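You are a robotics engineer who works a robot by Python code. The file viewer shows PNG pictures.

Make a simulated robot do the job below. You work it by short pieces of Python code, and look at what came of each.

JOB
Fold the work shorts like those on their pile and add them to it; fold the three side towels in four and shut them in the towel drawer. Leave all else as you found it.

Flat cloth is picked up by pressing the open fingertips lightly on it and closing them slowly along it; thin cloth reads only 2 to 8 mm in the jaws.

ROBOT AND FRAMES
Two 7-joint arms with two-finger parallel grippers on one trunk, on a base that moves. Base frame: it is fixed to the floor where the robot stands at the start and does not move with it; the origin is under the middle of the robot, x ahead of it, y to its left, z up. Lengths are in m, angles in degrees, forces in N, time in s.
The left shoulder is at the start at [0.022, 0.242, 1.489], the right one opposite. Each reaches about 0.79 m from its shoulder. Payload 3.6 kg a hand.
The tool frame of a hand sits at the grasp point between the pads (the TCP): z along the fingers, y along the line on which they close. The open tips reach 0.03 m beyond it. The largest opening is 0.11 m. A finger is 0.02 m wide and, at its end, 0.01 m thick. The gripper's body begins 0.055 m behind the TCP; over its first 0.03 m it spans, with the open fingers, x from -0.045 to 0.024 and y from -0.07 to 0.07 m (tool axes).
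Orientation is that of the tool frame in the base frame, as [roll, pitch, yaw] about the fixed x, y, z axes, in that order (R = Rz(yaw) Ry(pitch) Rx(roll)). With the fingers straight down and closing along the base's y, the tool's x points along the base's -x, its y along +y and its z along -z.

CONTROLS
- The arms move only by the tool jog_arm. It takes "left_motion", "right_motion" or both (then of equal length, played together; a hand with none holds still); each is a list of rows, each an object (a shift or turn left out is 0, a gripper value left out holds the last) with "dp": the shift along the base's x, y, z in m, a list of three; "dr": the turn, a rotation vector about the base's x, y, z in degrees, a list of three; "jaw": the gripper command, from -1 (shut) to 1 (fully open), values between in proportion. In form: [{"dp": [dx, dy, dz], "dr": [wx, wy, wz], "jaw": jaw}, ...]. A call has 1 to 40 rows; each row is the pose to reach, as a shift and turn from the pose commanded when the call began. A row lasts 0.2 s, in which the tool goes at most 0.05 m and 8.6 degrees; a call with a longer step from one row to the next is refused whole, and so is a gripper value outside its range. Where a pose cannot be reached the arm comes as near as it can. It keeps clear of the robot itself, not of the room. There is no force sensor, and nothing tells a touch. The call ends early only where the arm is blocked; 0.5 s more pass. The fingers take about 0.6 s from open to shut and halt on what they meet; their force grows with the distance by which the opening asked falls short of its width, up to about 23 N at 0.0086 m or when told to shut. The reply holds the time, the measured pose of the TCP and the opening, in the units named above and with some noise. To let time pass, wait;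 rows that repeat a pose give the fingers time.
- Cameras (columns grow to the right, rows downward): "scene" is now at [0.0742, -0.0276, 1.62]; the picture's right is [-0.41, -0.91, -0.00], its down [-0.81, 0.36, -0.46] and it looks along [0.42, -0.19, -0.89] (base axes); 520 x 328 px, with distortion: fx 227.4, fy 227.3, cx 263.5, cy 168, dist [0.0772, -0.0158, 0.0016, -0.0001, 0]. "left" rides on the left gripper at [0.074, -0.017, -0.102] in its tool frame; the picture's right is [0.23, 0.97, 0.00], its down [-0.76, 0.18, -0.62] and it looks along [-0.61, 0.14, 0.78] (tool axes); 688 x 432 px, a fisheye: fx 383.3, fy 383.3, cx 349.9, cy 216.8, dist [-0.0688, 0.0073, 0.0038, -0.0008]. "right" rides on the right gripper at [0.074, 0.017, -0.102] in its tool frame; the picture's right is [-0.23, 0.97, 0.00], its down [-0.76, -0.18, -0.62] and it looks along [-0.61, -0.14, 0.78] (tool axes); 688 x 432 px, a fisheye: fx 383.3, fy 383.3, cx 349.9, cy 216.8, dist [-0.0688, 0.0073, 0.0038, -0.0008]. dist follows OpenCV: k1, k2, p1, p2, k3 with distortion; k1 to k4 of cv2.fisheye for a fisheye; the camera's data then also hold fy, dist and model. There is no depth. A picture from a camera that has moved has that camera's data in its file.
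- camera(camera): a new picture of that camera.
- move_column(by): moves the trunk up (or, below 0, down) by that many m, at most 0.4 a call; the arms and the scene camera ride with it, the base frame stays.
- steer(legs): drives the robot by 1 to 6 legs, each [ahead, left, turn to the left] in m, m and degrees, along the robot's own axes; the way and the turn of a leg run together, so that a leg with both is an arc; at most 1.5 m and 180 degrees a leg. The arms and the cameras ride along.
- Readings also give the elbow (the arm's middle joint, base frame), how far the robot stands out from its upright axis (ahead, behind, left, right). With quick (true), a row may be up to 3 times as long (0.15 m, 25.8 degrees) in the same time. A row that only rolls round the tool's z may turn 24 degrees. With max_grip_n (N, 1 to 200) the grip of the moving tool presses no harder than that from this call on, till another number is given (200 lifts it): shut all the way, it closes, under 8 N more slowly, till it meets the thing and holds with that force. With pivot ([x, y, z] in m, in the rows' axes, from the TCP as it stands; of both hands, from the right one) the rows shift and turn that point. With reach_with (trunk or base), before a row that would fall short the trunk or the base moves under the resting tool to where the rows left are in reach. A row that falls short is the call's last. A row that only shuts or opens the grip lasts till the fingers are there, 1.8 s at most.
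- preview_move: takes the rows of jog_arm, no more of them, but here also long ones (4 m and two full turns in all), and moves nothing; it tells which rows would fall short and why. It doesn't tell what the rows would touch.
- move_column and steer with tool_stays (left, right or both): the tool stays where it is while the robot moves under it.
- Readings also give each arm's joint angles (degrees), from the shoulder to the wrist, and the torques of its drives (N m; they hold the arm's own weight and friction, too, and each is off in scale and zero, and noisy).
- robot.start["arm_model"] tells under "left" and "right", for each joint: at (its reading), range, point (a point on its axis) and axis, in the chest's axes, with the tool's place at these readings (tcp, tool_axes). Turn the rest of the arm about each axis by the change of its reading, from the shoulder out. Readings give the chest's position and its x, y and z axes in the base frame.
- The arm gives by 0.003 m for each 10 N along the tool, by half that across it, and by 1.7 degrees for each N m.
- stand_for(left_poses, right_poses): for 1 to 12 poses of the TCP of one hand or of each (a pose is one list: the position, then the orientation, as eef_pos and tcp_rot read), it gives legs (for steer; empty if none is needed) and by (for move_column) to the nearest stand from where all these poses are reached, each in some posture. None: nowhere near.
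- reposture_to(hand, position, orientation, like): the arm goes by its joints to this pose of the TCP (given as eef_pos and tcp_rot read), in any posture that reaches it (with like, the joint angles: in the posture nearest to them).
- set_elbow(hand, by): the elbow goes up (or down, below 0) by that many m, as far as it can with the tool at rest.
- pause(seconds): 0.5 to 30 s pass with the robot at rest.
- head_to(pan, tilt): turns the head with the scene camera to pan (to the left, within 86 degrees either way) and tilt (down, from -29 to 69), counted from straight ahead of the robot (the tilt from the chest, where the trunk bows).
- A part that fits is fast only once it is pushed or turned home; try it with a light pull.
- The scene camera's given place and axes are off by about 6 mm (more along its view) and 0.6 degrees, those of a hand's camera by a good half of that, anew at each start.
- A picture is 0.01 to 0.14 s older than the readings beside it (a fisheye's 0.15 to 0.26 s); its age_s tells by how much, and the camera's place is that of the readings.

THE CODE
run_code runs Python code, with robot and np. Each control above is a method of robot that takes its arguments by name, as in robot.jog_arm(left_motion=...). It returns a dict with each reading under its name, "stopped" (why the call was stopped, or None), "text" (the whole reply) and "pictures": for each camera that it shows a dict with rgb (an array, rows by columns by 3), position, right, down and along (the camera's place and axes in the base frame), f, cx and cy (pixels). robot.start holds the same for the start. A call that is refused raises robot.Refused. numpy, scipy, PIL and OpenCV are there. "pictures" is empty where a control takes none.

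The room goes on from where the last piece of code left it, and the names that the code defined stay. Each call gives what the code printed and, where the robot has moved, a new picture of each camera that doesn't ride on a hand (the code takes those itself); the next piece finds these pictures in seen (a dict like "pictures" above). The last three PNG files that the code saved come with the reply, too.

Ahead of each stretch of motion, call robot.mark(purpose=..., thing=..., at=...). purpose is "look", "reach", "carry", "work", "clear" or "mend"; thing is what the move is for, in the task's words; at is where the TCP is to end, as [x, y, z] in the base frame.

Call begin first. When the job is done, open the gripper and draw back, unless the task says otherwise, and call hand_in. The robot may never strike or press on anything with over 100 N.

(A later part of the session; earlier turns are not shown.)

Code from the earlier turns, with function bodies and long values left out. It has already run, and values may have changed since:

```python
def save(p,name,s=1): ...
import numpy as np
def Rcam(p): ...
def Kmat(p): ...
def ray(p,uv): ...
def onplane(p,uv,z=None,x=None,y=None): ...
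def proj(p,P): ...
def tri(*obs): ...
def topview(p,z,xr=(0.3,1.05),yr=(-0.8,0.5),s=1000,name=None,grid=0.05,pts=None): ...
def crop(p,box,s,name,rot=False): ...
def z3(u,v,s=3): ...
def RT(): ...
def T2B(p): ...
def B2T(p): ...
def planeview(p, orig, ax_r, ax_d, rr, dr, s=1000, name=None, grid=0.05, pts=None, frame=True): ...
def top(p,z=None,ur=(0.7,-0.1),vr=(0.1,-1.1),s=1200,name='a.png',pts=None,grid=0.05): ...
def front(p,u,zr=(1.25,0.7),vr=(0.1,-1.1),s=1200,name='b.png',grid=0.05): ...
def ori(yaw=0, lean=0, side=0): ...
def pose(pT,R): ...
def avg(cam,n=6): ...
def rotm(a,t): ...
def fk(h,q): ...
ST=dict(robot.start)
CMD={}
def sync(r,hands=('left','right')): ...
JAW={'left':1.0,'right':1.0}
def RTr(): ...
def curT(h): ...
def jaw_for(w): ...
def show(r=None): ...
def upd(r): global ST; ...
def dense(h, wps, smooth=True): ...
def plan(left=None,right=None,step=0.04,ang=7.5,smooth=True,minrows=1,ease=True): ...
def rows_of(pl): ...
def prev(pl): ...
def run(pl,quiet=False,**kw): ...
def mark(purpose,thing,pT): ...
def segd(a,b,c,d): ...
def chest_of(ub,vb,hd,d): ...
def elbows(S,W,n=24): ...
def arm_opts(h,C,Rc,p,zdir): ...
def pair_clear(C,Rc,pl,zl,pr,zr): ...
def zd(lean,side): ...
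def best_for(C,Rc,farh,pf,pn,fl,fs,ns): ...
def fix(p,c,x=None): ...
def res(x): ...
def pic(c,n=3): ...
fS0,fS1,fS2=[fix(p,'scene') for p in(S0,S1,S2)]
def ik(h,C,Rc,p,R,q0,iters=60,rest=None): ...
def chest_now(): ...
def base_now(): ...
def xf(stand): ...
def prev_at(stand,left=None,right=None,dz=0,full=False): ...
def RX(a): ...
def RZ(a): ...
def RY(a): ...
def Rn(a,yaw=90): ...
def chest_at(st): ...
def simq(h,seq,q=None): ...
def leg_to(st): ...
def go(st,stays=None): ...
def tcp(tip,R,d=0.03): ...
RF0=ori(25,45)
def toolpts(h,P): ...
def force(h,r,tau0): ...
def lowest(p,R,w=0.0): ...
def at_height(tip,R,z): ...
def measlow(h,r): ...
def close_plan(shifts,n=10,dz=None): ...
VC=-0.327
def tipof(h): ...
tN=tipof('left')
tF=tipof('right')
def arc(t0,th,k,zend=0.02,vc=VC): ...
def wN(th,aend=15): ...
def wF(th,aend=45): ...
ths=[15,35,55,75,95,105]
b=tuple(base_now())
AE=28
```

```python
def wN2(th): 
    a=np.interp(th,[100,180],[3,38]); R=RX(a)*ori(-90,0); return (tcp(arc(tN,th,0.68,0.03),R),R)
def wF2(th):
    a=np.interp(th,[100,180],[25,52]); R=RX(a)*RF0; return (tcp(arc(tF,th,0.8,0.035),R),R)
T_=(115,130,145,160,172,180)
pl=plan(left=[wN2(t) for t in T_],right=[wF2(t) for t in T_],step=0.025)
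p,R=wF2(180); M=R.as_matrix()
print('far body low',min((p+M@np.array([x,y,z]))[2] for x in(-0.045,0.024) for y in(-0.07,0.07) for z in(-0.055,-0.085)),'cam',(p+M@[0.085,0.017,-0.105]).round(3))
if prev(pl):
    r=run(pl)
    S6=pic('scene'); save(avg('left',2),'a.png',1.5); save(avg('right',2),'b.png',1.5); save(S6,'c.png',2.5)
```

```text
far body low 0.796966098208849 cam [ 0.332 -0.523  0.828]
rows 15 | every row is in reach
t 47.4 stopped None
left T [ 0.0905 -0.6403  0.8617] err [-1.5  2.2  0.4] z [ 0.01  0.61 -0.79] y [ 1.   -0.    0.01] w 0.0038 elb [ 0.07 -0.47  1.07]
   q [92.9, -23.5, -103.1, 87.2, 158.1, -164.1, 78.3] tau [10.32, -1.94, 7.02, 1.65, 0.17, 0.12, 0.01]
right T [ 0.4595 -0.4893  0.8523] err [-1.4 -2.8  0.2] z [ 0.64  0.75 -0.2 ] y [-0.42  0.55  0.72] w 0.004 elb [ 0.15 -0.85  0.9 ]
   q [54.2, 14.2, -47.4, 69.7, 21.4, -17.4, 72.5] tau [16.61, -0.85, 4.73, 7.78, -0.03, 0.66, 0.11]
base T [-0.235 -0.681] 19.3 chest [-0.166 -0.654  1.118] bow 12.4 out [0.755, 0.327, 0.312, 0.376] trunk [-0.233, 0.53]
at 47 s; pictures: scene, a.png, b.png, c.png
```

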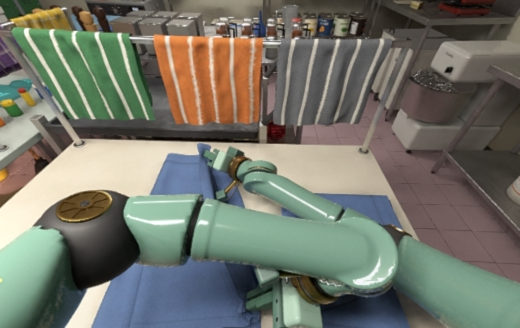

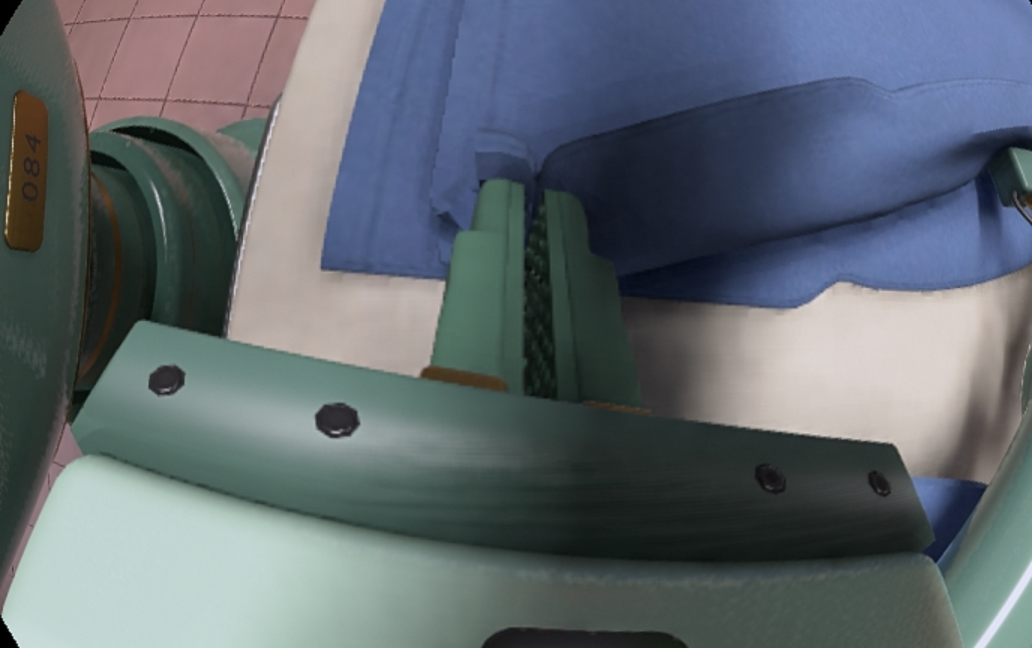

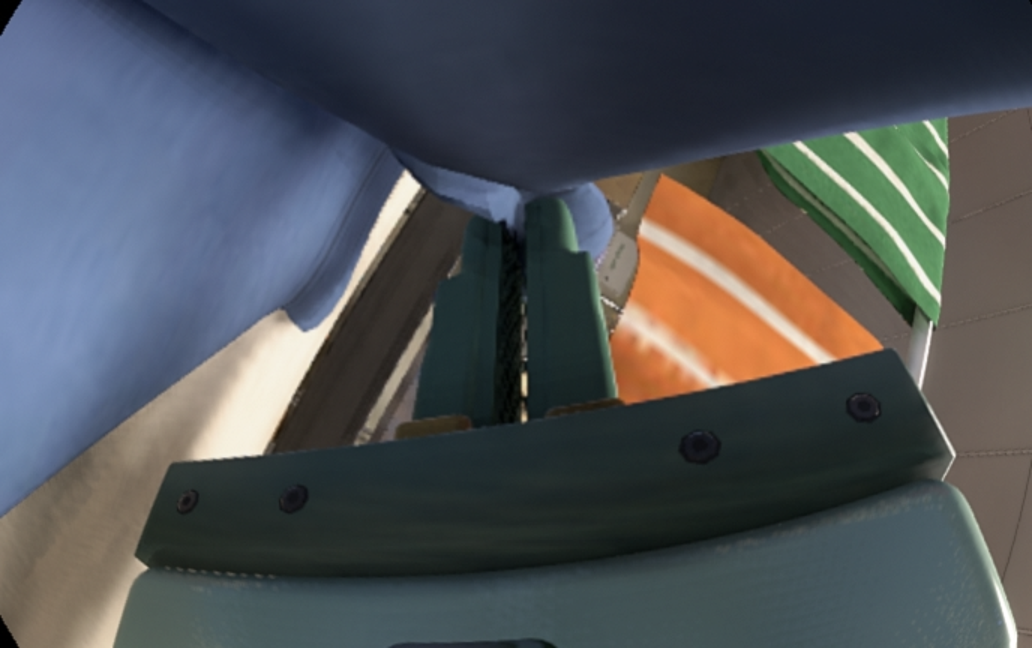

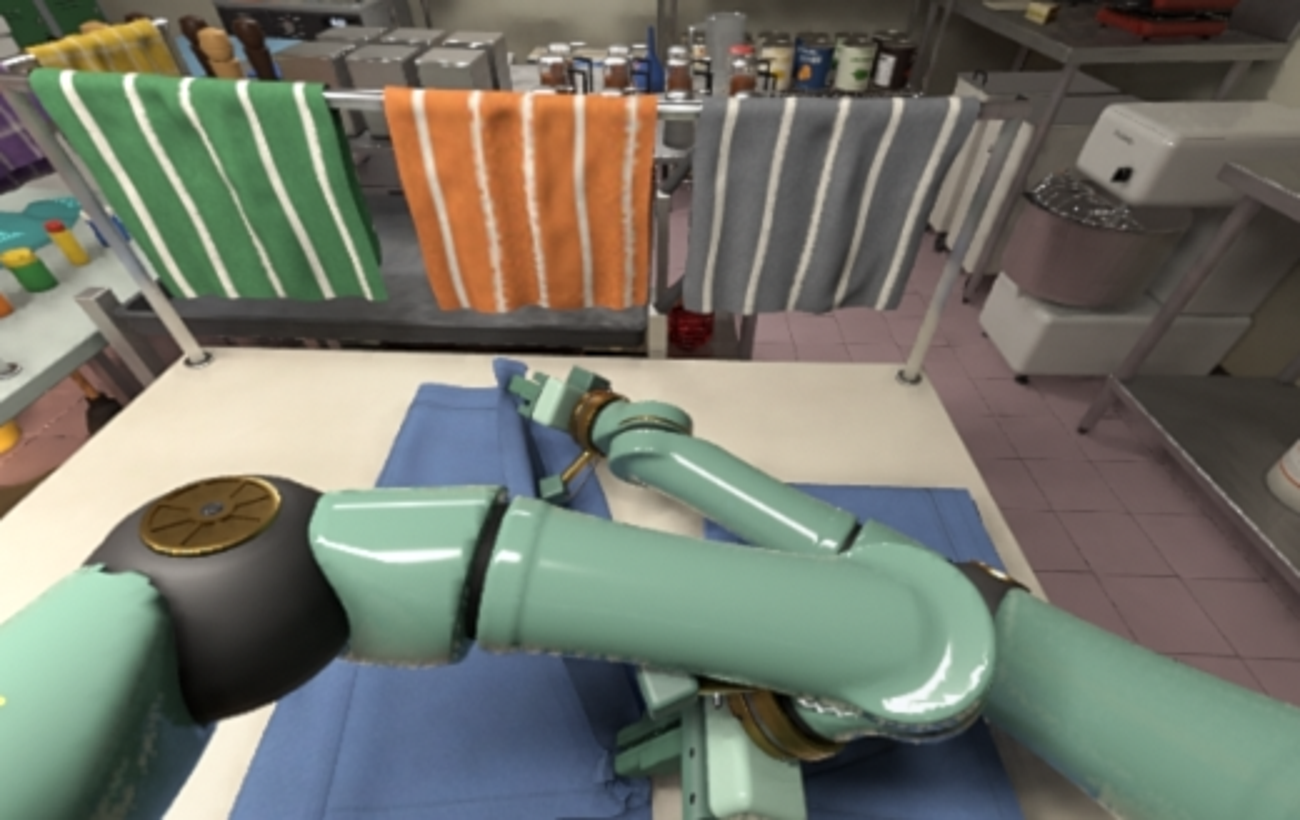

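```python
L6=pic('left'); R6=pic('right')
top(L6,z=0.81,ur=(0.55,-0.05),vr=(-0.2,-0.8),s=1500,name='a.png')
top(S6,z=0.81,ur=(0.6,-0.05),vr=(-0.15,-0.8),s=1500,name='b.png')
crop(R6,(480,60,660,260),5,'c.png',True)
```

```text
at 47 s; pictures: a.png, b.png, c.png
```

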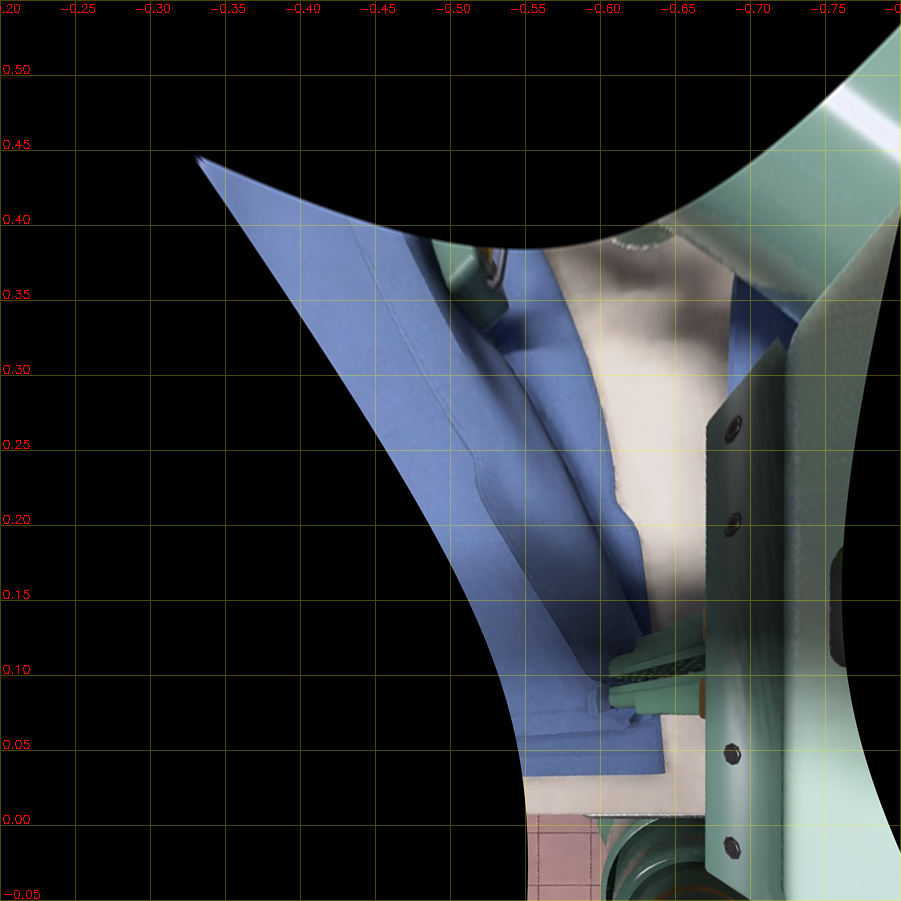

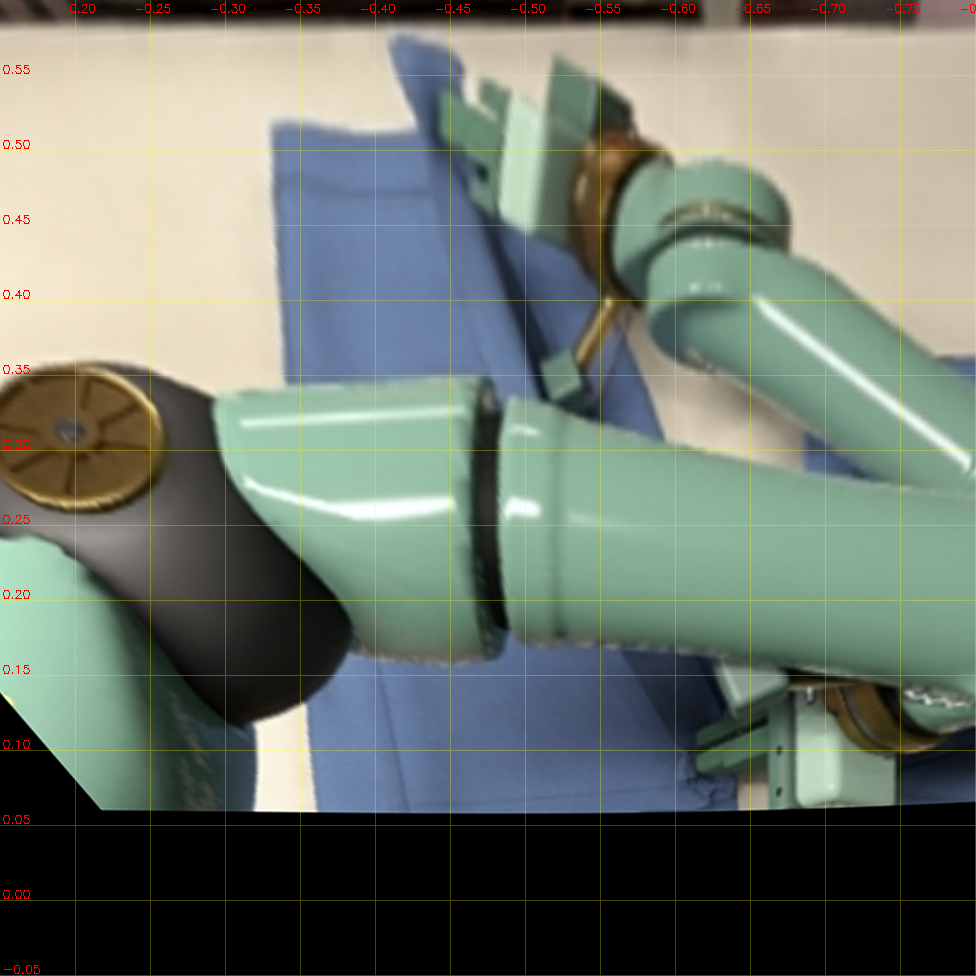

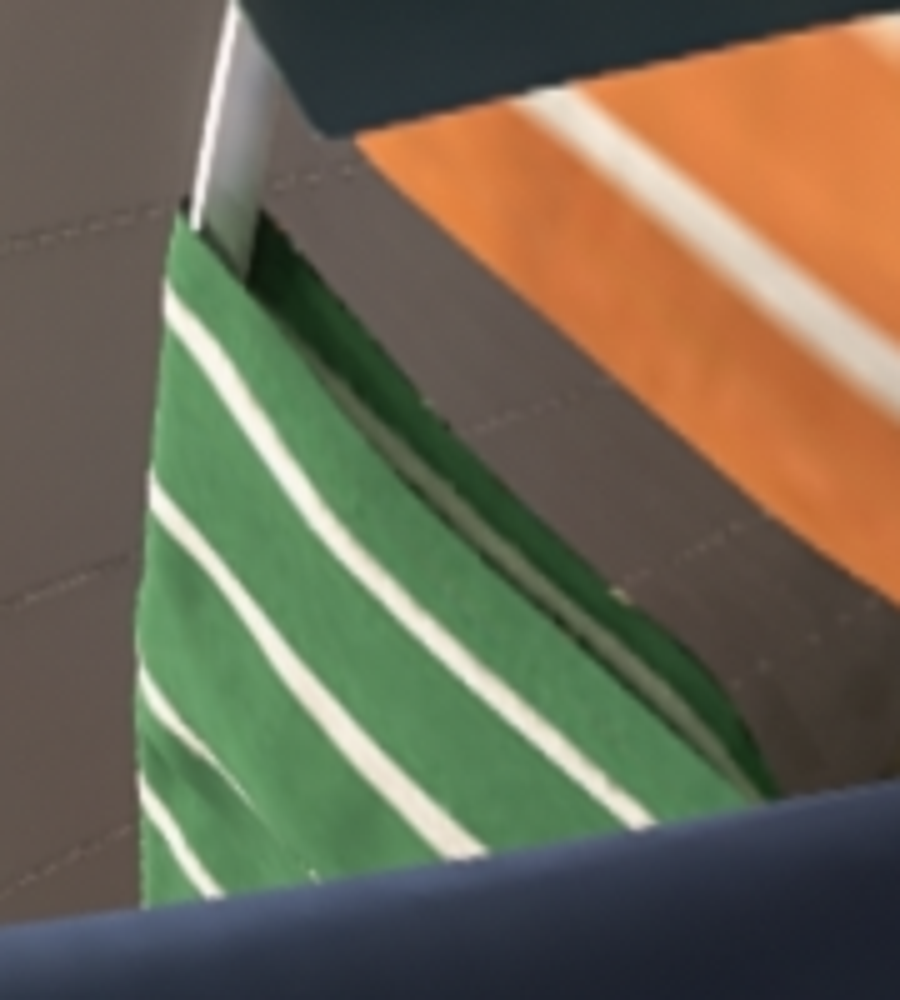

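```python
def handlow(p,R,h):
    M=R.as_matrix(); s=-1 if h=='left' else 1
    P=[[x,y,z] for x in(-0.045,0.024) for y in(-0.07,0.07) for z in(-0.055,-0.085)]+[[x,s*0.017+y,z] for x in(0.06,0.095) for y in(-0.018,0.018) for z in(-0.095,-0.125)]+[[x,y,-0.19] for x in(-0.05,0.05) for y in(-0.05,0.05)]
    Q=np.array(P)@M.T+p; i=Q[:,2].argmin(); return Q[i]
def check(pl,verbose=True):
    C,Rc=chest_now(); out={}
    for h,l in pl.items():
        q=np.array(ST[h+'_joint angles']); E=[]
        for p,R,j in l:
            q,e,pts=ik(h,C,Rc,p,R.as_matrix(),q); E.append(pts[3])
        E=np.array(E); H=np.array([handlow(p,R,h) for p,R,j in l]); out[h]=(E[:,2].min(),H[:,2].min())
        if verbose: print(h,'lowest elbow',E[E[:,2].argmin()].round(3),'end',E[-1].round(2),'lowest hand part',H[H[:,2].argmin()].round(3),'q end',q.round(0))
    return out
pL,RL=curT('left'); pR,RR=curT('right')
j5=jaw_for(0.05); j7=jaw_for(0.07)
pl=plan(left=[(pL+[0,0,0.001],RL,j5),(pL+[0,-0.02,0.045],RL,j5),([0.10,-0.60,0.98],RX(10)*ori(-90,0),j7),([0.16,-0.45,0.98],RX(-10)*ori(-90,0),j7)],
        right=[(pR+[0,0,0.008],RR,j5),(pR+[-0.012,-0.045,0.04],RR,j5),([0.40,-0.62,0.96],RX(30)*ori(40,40),j7),([0.30,-0.66,0.98],ori(70,30),j7)])
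prev(pl); check(pl)
```

```text
rows 14 | left hand would fall short: row 1, 2 (row 1: joint 2, 6 at its end (1 is at the shoulder); short by 0.011 m and 0.0 degrees; another posture of the arm reaches the last pose; with reach_with the robot looks for a place from which the rows are in reach)
left lowest elbow [ 0.003 -0.237  1.004] end [ 0.   -0.24  1.  ] lowest hand part [ 0.022 -0.717  0.886] q end [  77.   22.  -48.  110.  154. -162.   41.]
right lowest elbow [ 0.159 -0.897  0.9  ] end [ 0.2  -1.03  1.1 ] lowest hand part [ 0.438 -0.565  0.812] q end [ 96.  53. -77. 118. 107. -83.  38.]
at 47 s; pictures: scene
```

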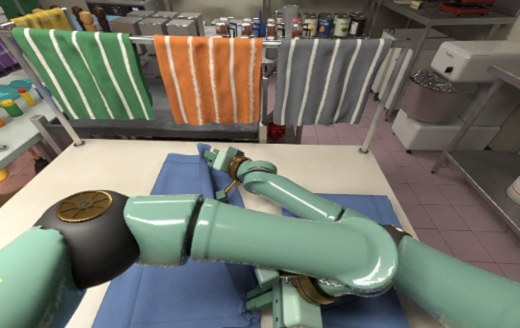

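```python
def cat(*pls):
    return {h:sum([p[h] for p in pls],[]) for h in pls[0]}
class virt:
    # plan from the end of another plan
    def __init__(s,pl): s.pl=pl
    def __enter__(s):
        s.c=dict(CMD); s.j=dict(JAW)
        for h,l in s.pl.items(): CMD[h]=(T2B(l[-1][0]),RTr()*l[-1][1]); JAW[h]=l[-1][2]
    def __exit__(s,*a): CMD.update(s.c); JAW.update(s.j)
p1=plan(left=[(pL+[0,0.001,0.0],RL,j5)],right=[(pR+[0,0,0.01],RR,j5)],minrows=4,ease=False)
with virt(p1):
    p2=plan(left=[(pL+[0,-0.02,0.04],RX(20)*ori(-90,0),j5),([0.10,-0.64,0.97],RX(5)*ori(-90,0),j7),([0.14,-0.42,0.98],RX(-10)*ori(-90,0),j7)],
        right=[(pR+[-0.012,-0.05,0.04],RR,j5),([0.40,-0.63,0.95],RX(30)*ori(40,40),j7),([0.30,-0.70,0.98],ori(70,30),j7)])
pl=cat(p1,p2)
ok=prev(pl); c=check(pl)
if ok and c['right'][0]>0.895:
    mark('clear','work shorts',[0.14,-0.42,0.98])
    run(pl)
    S7=pic('scene'); save(S7,'a.png',2.5); top(S7,z=0.808,ur=(0.6,-0.05),vr=(-0.15,-1.05),s=1400,name='b.png'); L7=pic('left'); save(L7,'c.png',1.5)
```

```text
rows 19 | every row is in reach
left lowest elbow [-0.021 -0.211  1.003] end [-0.02 -0.21  1.  ] lowest hand part [ 0.022 -0.712  0.877] q end [  75.   28.  -46.  115.  157. -162.   40.]
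right lowest elbow [ 0.158 -0.853  0.9  ] end [ 0.18 -1.06  1.1 ] lowest hand part [ 0.44  -0.557  0.799] q end [ 96.  61. -76. 121. 110. -81.  32.]
t 51.7 stopped None
left T [ 0.1403 -0.4197  0.9804] err [0.3 0.3 0.4] z [-0.   -0.17 -0.99] y [ 1.  0. -0.] w 0.0698 elb [-0.03 -0.19  1.05]
   q [84.3, 34.4, -58.2, 115.0, 141.8, -136.3, 19.5] tau [13.96, 0.02, 6.68, 1.16, 0.17, 0.03, 0.04]
right T [ 0.2992 -0.7034  0.9811] err [-0.8 -3.4  1.1] z [ 0.17  0.47 -0.87] y [-0.94  0.34  0.  ] w 0.0698 elb [ 0.18 -1.07  1.1 ]
   q [95.4, 61.4, -76.2, 120.9, 110.1, -81.5, 32.0] tau [12.2, 0.13, 7.01, -0.51, 0.0, 0.25, 0.09]
base T [-0.235 -0.681] 19.3 chest [-0.166 -0.654  1.122] bow 12.3 out [0.551, 0.327, 0.471, 0.571] trunk [-0.233, 0.53]
at 52 s; pictures: scene, a.png, b.png, c.png
```

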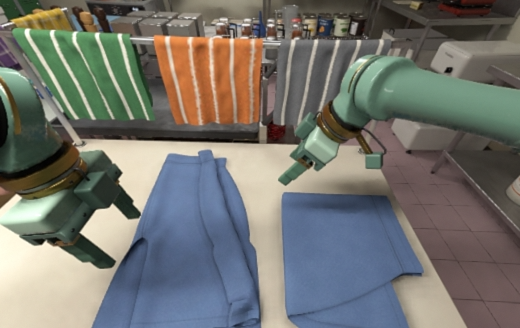

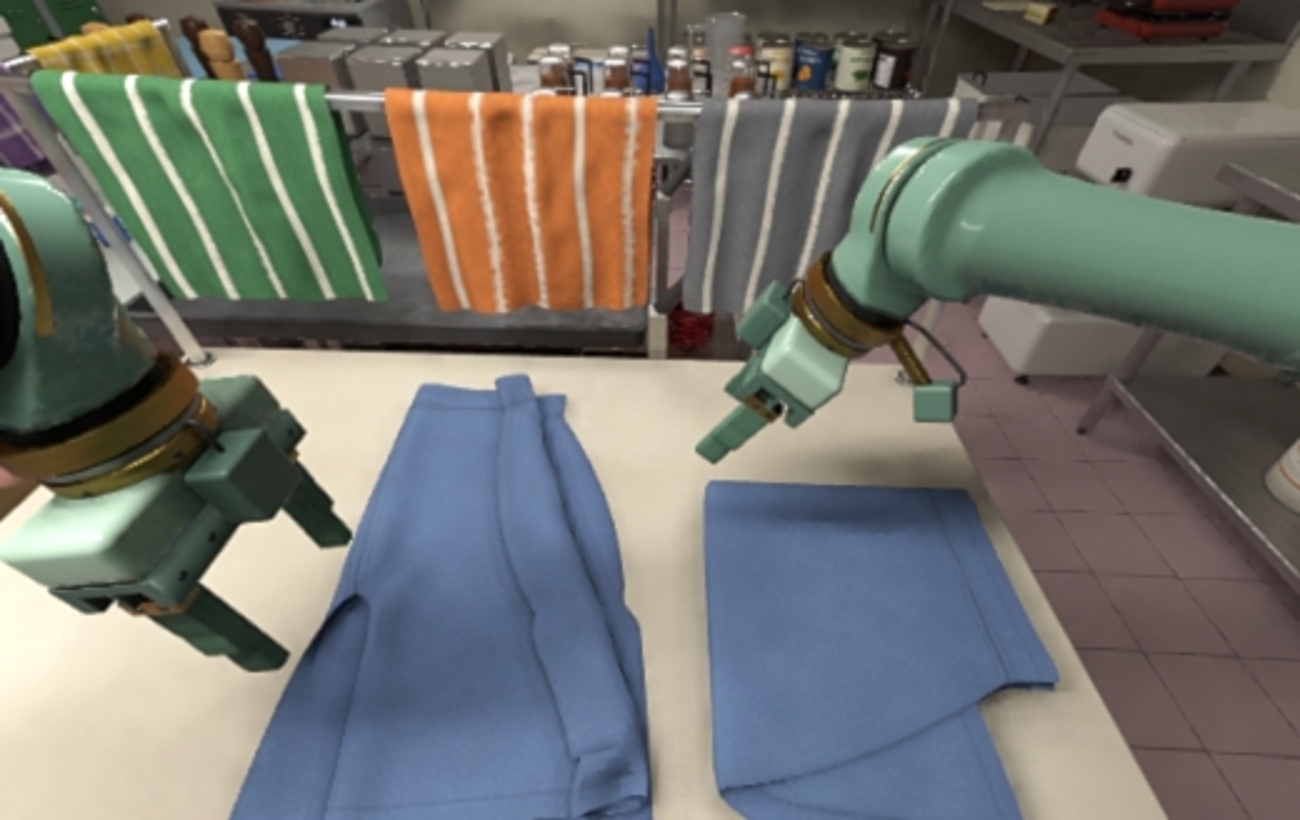

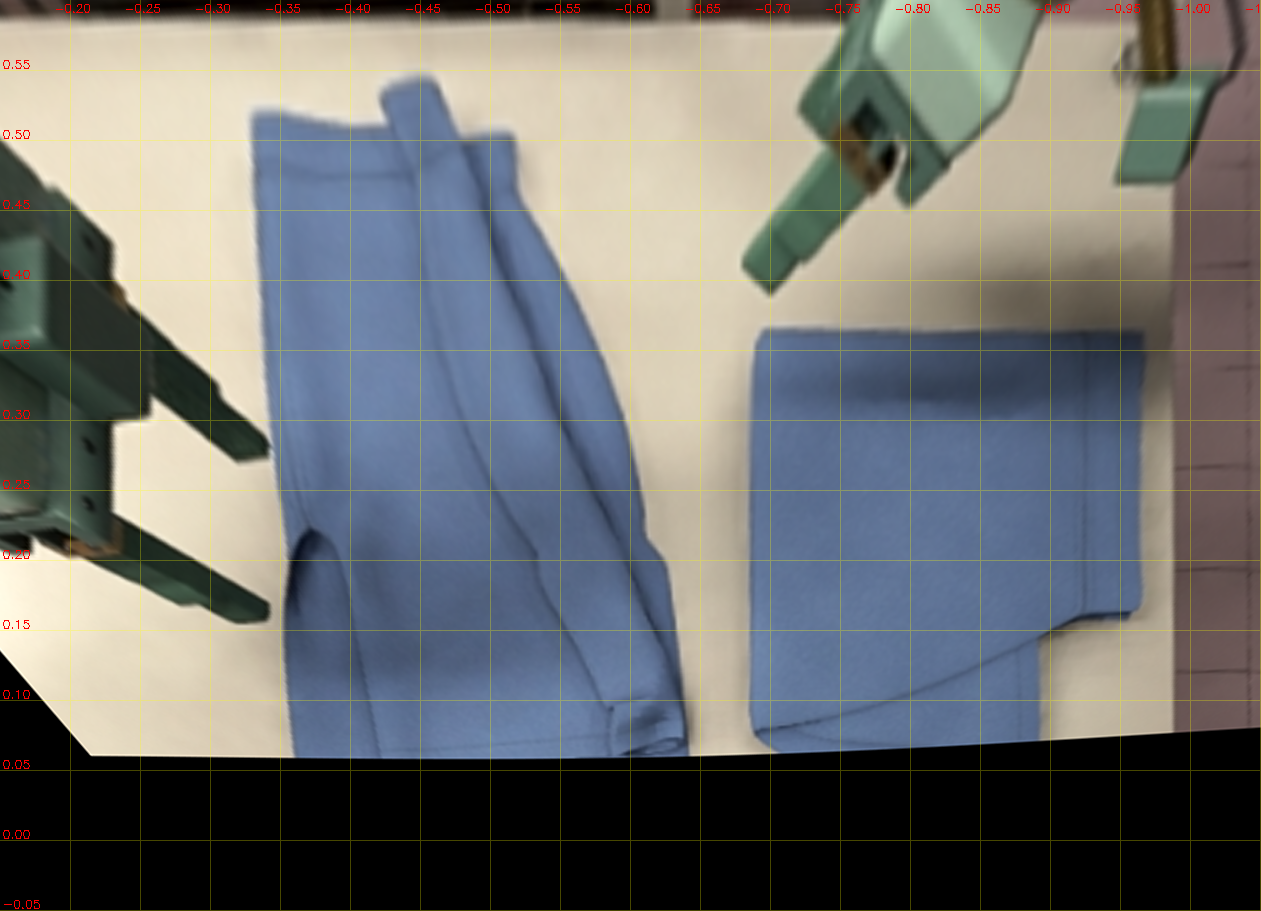

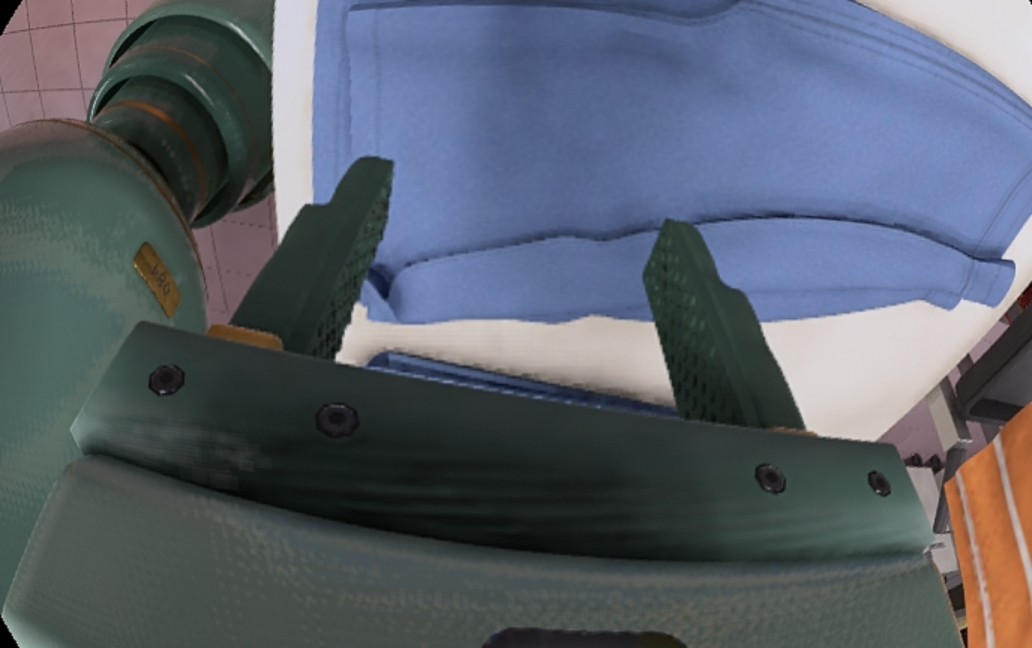

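```python
R7=pic('right'); save(R7,'a.png',2)
top(R7,z=0.808,ur=(0.6,-0.05),vr=(-0.15,-0.8),s=1400,name='b.png')
top(L7,z=0.808,ur=(0.6,-0.05),vr=(-0.15,-0.8),s=1400,name='c.png')
```

```text
at 52 s; pictures: a.png, b.png, c.png
```

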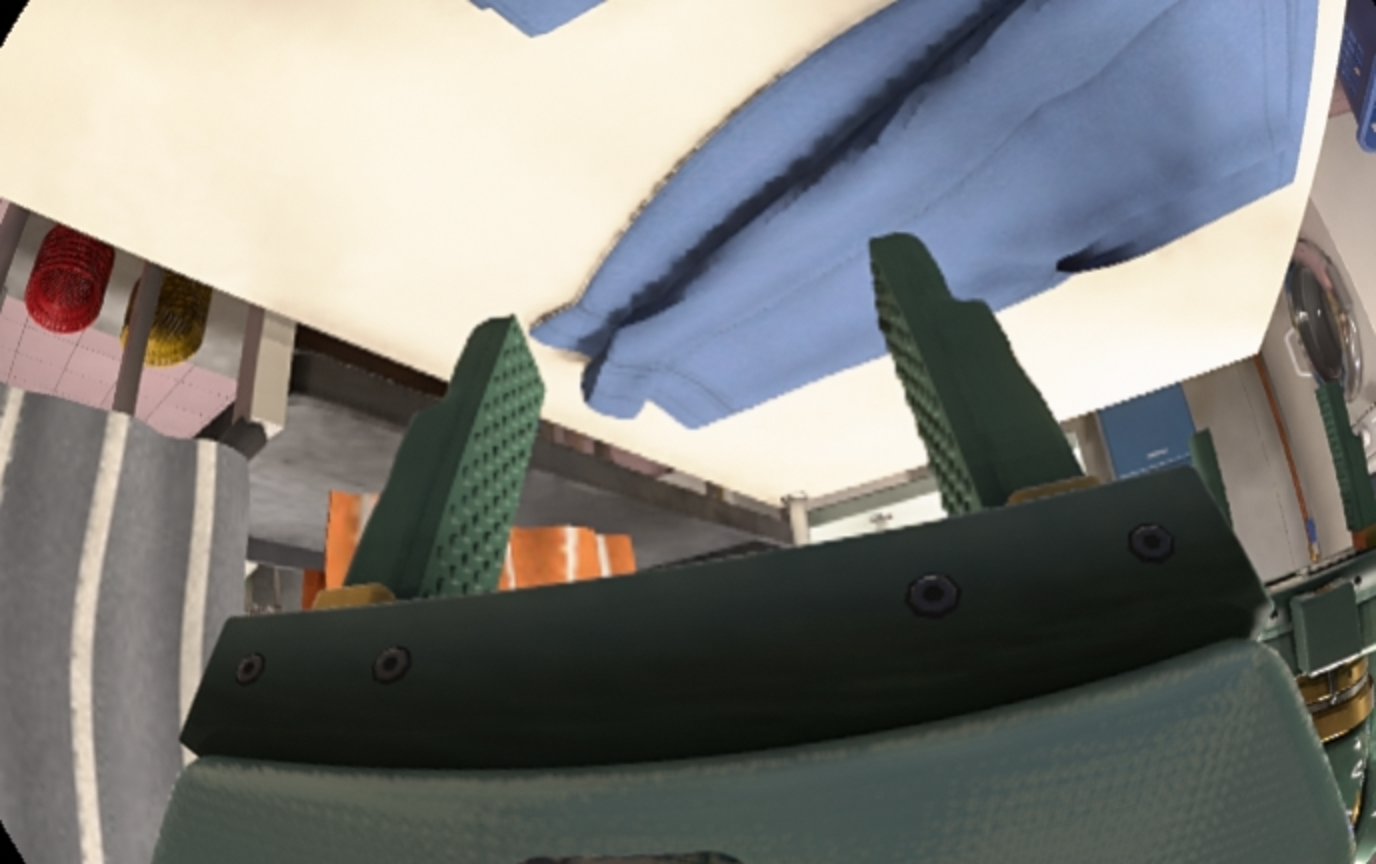

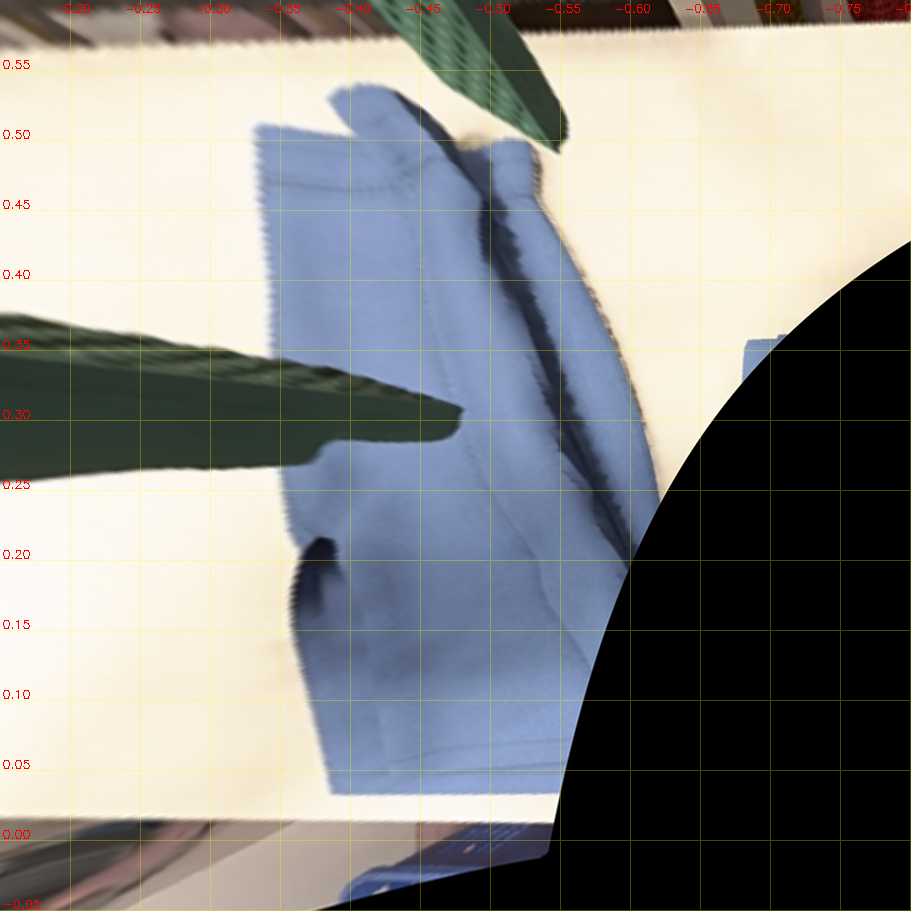

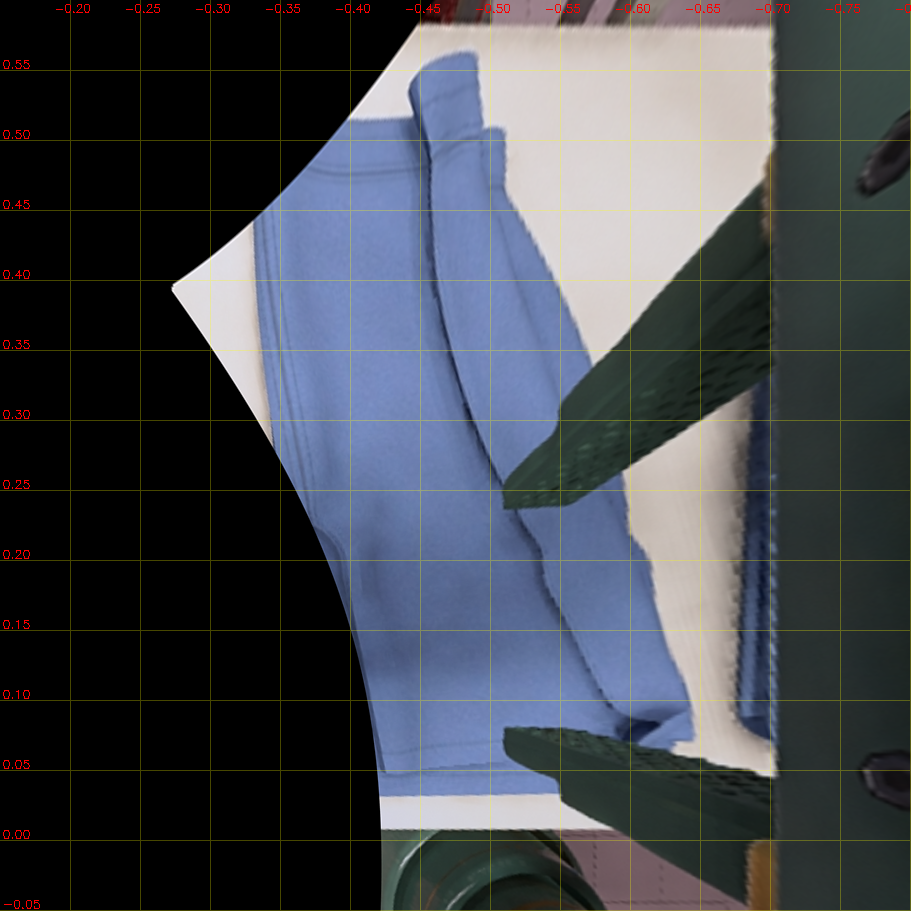

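```python
def triT(*obs):
    # obs: (picture, (u,v) as read in a top view, plane z)
    X,e=tri(*[(p,proj(p,T2B([q[0],q[1],z]))) for p,q,z in obs]); return B2T(X).round(4),e
z=0.808
print('flap corner',triT((S7,(0.533,-0.421),z),(R7,(0.530,-0.385),z),(L7,(0.535,-0.442),z)))
print('flap band seam',triT((S7,(0.487,-0.447),z),(R7,(0.483,-0.424),z),(L7,(0.486,-0.458),z)))
print('flap notch',triT((S7,(0.203,-0.533),z),(R7,(0.2,-0.535),z),(L7,(0.203,-0.535),z)))
print('lower corner',triT((S7,(0.504,-0.517),z),(R7,(0.499,-0.530),z),(L7,(0.508,-0.510),z)))
print('centre fold',triT((S7,(0.521,-0.330),z),(R7,(0.511,-0.331),z)))
print('top leg inner',triT((R7,(0.047,-0.428),z),(L7,(0.048,-0.424),z)))
print('pile far-left',triT((S7,(0.364,-0.690),z),(R7,(0.357,-0.684),z)))
X,e=tri((S7,z3(1057,683,2.5)),(fS1,z3(1246,688)),(fS0,z3(1016,258)));print('pile waist near',B2T(X).round(3),e)
X,e=tri((S7,z3(968,490,2.5)),(fS1,z3(1166,592)),(fS0,z3(945,188)));print('pile waist far',B2T(X).round(3),e)
X,e=tri((S7,z3(708,483,2.5)),(fS1,z3(1021,611)),(fS0,z3(819,249)));print('pile fold far',B2T(X).round(3),e)
X,e=tri((S7,z3(722,790,2.5)),(fS1,z3(1118,772)),(fS2,z3(1300,640)));print('pile fold near',B2T(X).round(3),e)
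for p in(S7,R7,L7): print(B2T(p['position']).round(3))
```

```text
flap corner (array([ 0.4985, -0.4327,  0.833 ]), array([0.0023, 0.0009, 0.0017]))
flap band seam (array([ 0.4666, -0.4522,  0.8236]), array([0.0025, 0.0012, 0.0017]))
flap notch (array([ 0.2016, -0.5342,  0.8089]), array([0.0012, 0.0021, 0.0011]))
lower corner (array([ 0.5151, -0.5145,  0.7988]), array([0.0002, 0.0036, 0.0037]))
centre fold (array([ 0.5111, -0.3344,  0.812 ]), array([0.0032, 0.0032]))
top leg inner (array([ 0.0465, -0.425 ,  0.806 ]), array([0.001, 0.001]))
pile far-left (array([ 0.3525, -0.6893,  0.8193]), array([0.0013, 0.0013]))
pile waist near [ 0.17  -0.965  0.798] [0.0025 0.0027 0.0033]
pile waist far [ 0.359 -0.967  0.807] [0.0026 0.0021 0.0005]
pile fold far [ 0.343 -0.691  0.829] [0.0006 0.0022 0.0017]
pile fold near [ 0.075 -0.69   0.816] [0.0006 0.0013 0.0008]
[-0.05  -0.645  1.277]
[ 0.243 -0.807  1.031]
[ 0.124 -0.335  1.068]
at 52 s; pictures: none, as the robot has not moved
```

```python
ZT=0.799
mark('mend','work shorts, top leg out of line',[0.15,-0.44,0.835])
r=go((-0.205,-0.50,10))
r=upd(robot.head_to(pan=-10,tilt=52))
S8=pic('scene'); save(S8,'a.png',2.5); top(S8,z=0.806,ur=(0.6,-0.05),vr=(-0.15,-1.05),s=1400,name='b.png')
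```

```text
leg [ 0.075  0.167 -9.3  ] stopped None
t 53.6 stopped None
left T [ 0.2098 -0.303   0.9804] err [0. 0. 0.] z [-0.03 -0.17 -0.99] y [ 0.99 -0.16 -0.  ] w 0.0698 elb [ 0.08 -0.04  1.05]
   q [84.4, 34.3, -58.4, 115.0, 141.8, -136.3, 19.7] tau [13.76, 0.31, 6.8, 1.38, 0.09, 0.11, 0.04]
right T [ 0.3197 -0.6082  0.9804] err [0. 0. 0.] z [ 0.24  0.43 -0.87] y [-0.87  0.49 -0.  ] w 0.0698 elb [ 0.15 -0.95  1.1 ]
   q [95.5, 61.3, -76.2, 120.8, 110.2, -81.5, 32.0] tau [11.67, 0.27, 7.37, -0.35, -0.04, 0.28, 0.09]
base T [-0.21  -0.499] 10.1 chest [-0.131 -0.486  1.12 ] bow 12.3 out [0.551, 0.3, 0.471, 0.57] trunk [-0.234, 0.529]
at 55 s; pictures: scene, a.png, b.png
```

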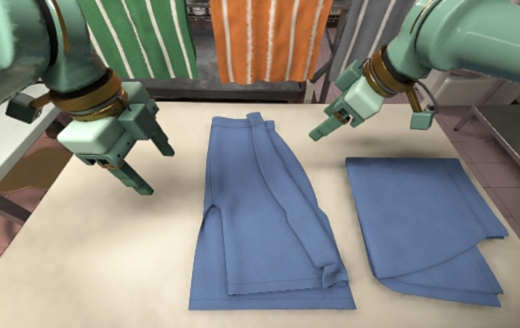

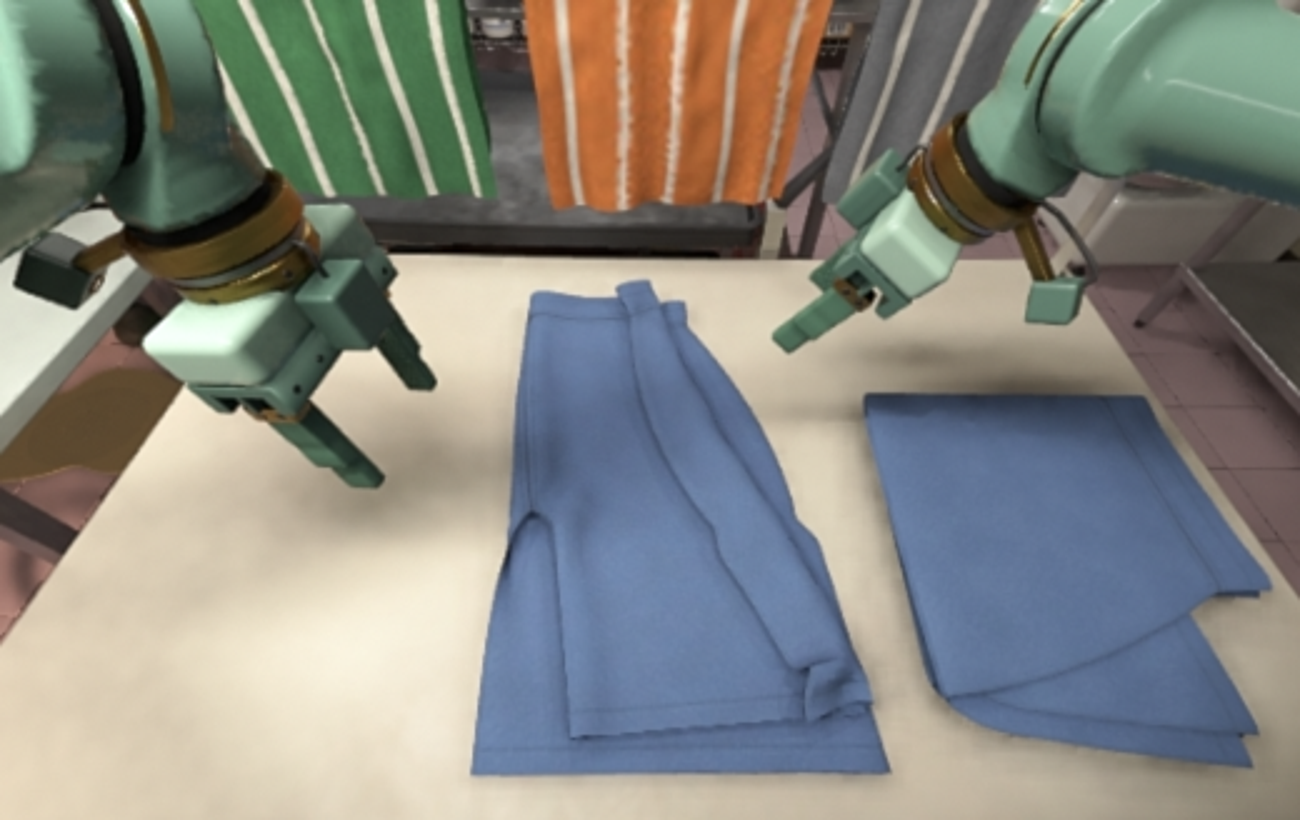

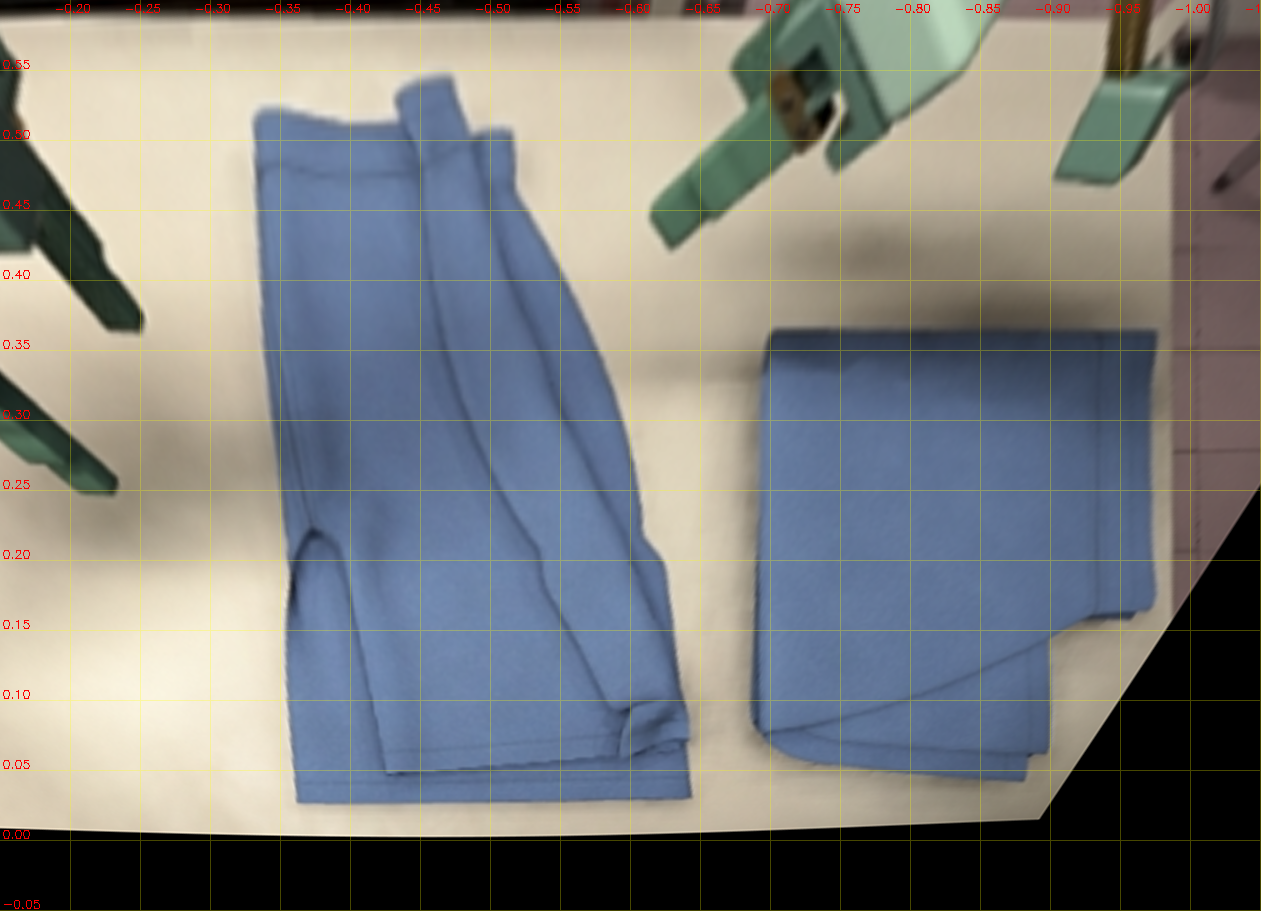

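```python
TAU={}
def touch(TGs,z0,zmin,F=3.0,dz=0.002,verbose=True):
    # TGs: hand -> (tip,R); hands are already at lowest corner z0[h] after a downward move
    for h in TGs: TAU[h]=np.array(ST[h+'_joint torques'])
    z=dict(z0); act=list(TGs)
    while act:
        for h in act: z[h]-=dz
        r=run(plan(**{h:[(at_height(*TGs[h],z[h]),TGs[h][1])] for h in act}),quiet=True)
        for h in list(act):
            f=force(h,r,TAU[h])
            if verbose: print(h,round(z[h],4),round(measlow(h,r),4),f.round(1))
            if f[2]>(F[h] if isinstance(F,dict) else F) or z[h]<=zmin[h]+1e-6: act.remove(h)
    return z
def safe(pl,zel=0.89,zh=0.812):
    ok=prev(pl); c=check(pl); return ok and all(v[0]>zel and v[1]>zh for v in c.values())
RLd=ori(-83,0); RRp=ori(110,10)
TG={'left':(np.array([0.145,-0.437,0]),RLd),'right':(np.array([0.322,-0.580,0]),RRp)}
z0={'left':0.808,'right':0.806}
pl=plan(left=[(at_height(*TG['left'],0.86),RLd,1.0),(at_height(*TG['left'],z0['left']),RLd,1.0)],
        right=[(at_height(*TG['right'],0.86),RRp,jaw_for(0.05)),(at_height(*TG['right'],z0['right']),RRp)],step=[0.04,0.02])
if safe(pl):
    run(pl); print({h:round(measlow(h,ST),4) for h in TG})
    zz=touch(TG,z0,{'left':0.799,'right':0.797},F={'left':1.8,'right':4.0})
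    S9=pic('scene'); save(S9,'a.png',2.5); save(avg('left',2),'b.png',1.5); save(avg('right',2),'c.png',1.5)
```

```text
rows 11 | every row is in reach
left lowest elbow [ 0.112 -0.154  0.976] end [ 0.11 -0.15  0.98] lowest hand part [ 0.081 -0.49   0.893] q end [  74.   13.  -82.  117.  112. -129.   52.]
right lowest elbow [ 0.197 -0.87   1.046] end [ 0.2  -0.87  1.05] lowest hand part [ 0.401 -0.592  0.887] q end [ 85.  43. -83. 101. 112. -96. -15.]
t 57.5 stopped None
left T [ 0.1433 -0.4395  0.8381] err [-1.7 -2.5  0.1] z [ 0. -0. -1.] y [0.99 0.12 0.  ] w 0.1098 elb [ 0.11 -0.16  0.98]
   q [74.5, 13.0, -81.8, 116.4, 112.3, -128.9, 52.0] tau [12.33, -1.53, 6.48, 3.32, 0.03, -0.05, 0.09]
right T [ 0.3247 -0.5867  0.8364] err [ 0.9 -1.8 -0.9] z [-0.07  0.16 -0.98] y [-0.94 -0.34  0.01] w 0.05 elb [ 0.19 -0.87  1.05]
   q [84.5, 42.9, -82.7, 99.8, 112.9, -96.3, -15.2] tau [15.19, 1.21, 7.35, 2.37, 0.06, 0.09, 0.11]
base T [-0.21  -0.499] 10.1 chest [-0.13  -0.487  1.121] bow 12.3 out [0.573, 0.3, 0.345, 0.502] trunk [-0.234, 0.529]
{'left': np.float64(0.8081), 'right': np.float64(0.8051)}
left 0.806 0.8068 [-0.8  2.4  3. ]
right 0.804 0.804 [-2.  -2.6  3.4]
right 0.802 0.8029 [-1.7 -2.2  3.2]
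right 0.8 0.8019 [-1.  -0.8  3.4]
right 0.798 0.8016 [-0.3 -1.   7.8]
at 60 s; pictures: scene, a.png, b.png, c.png
```

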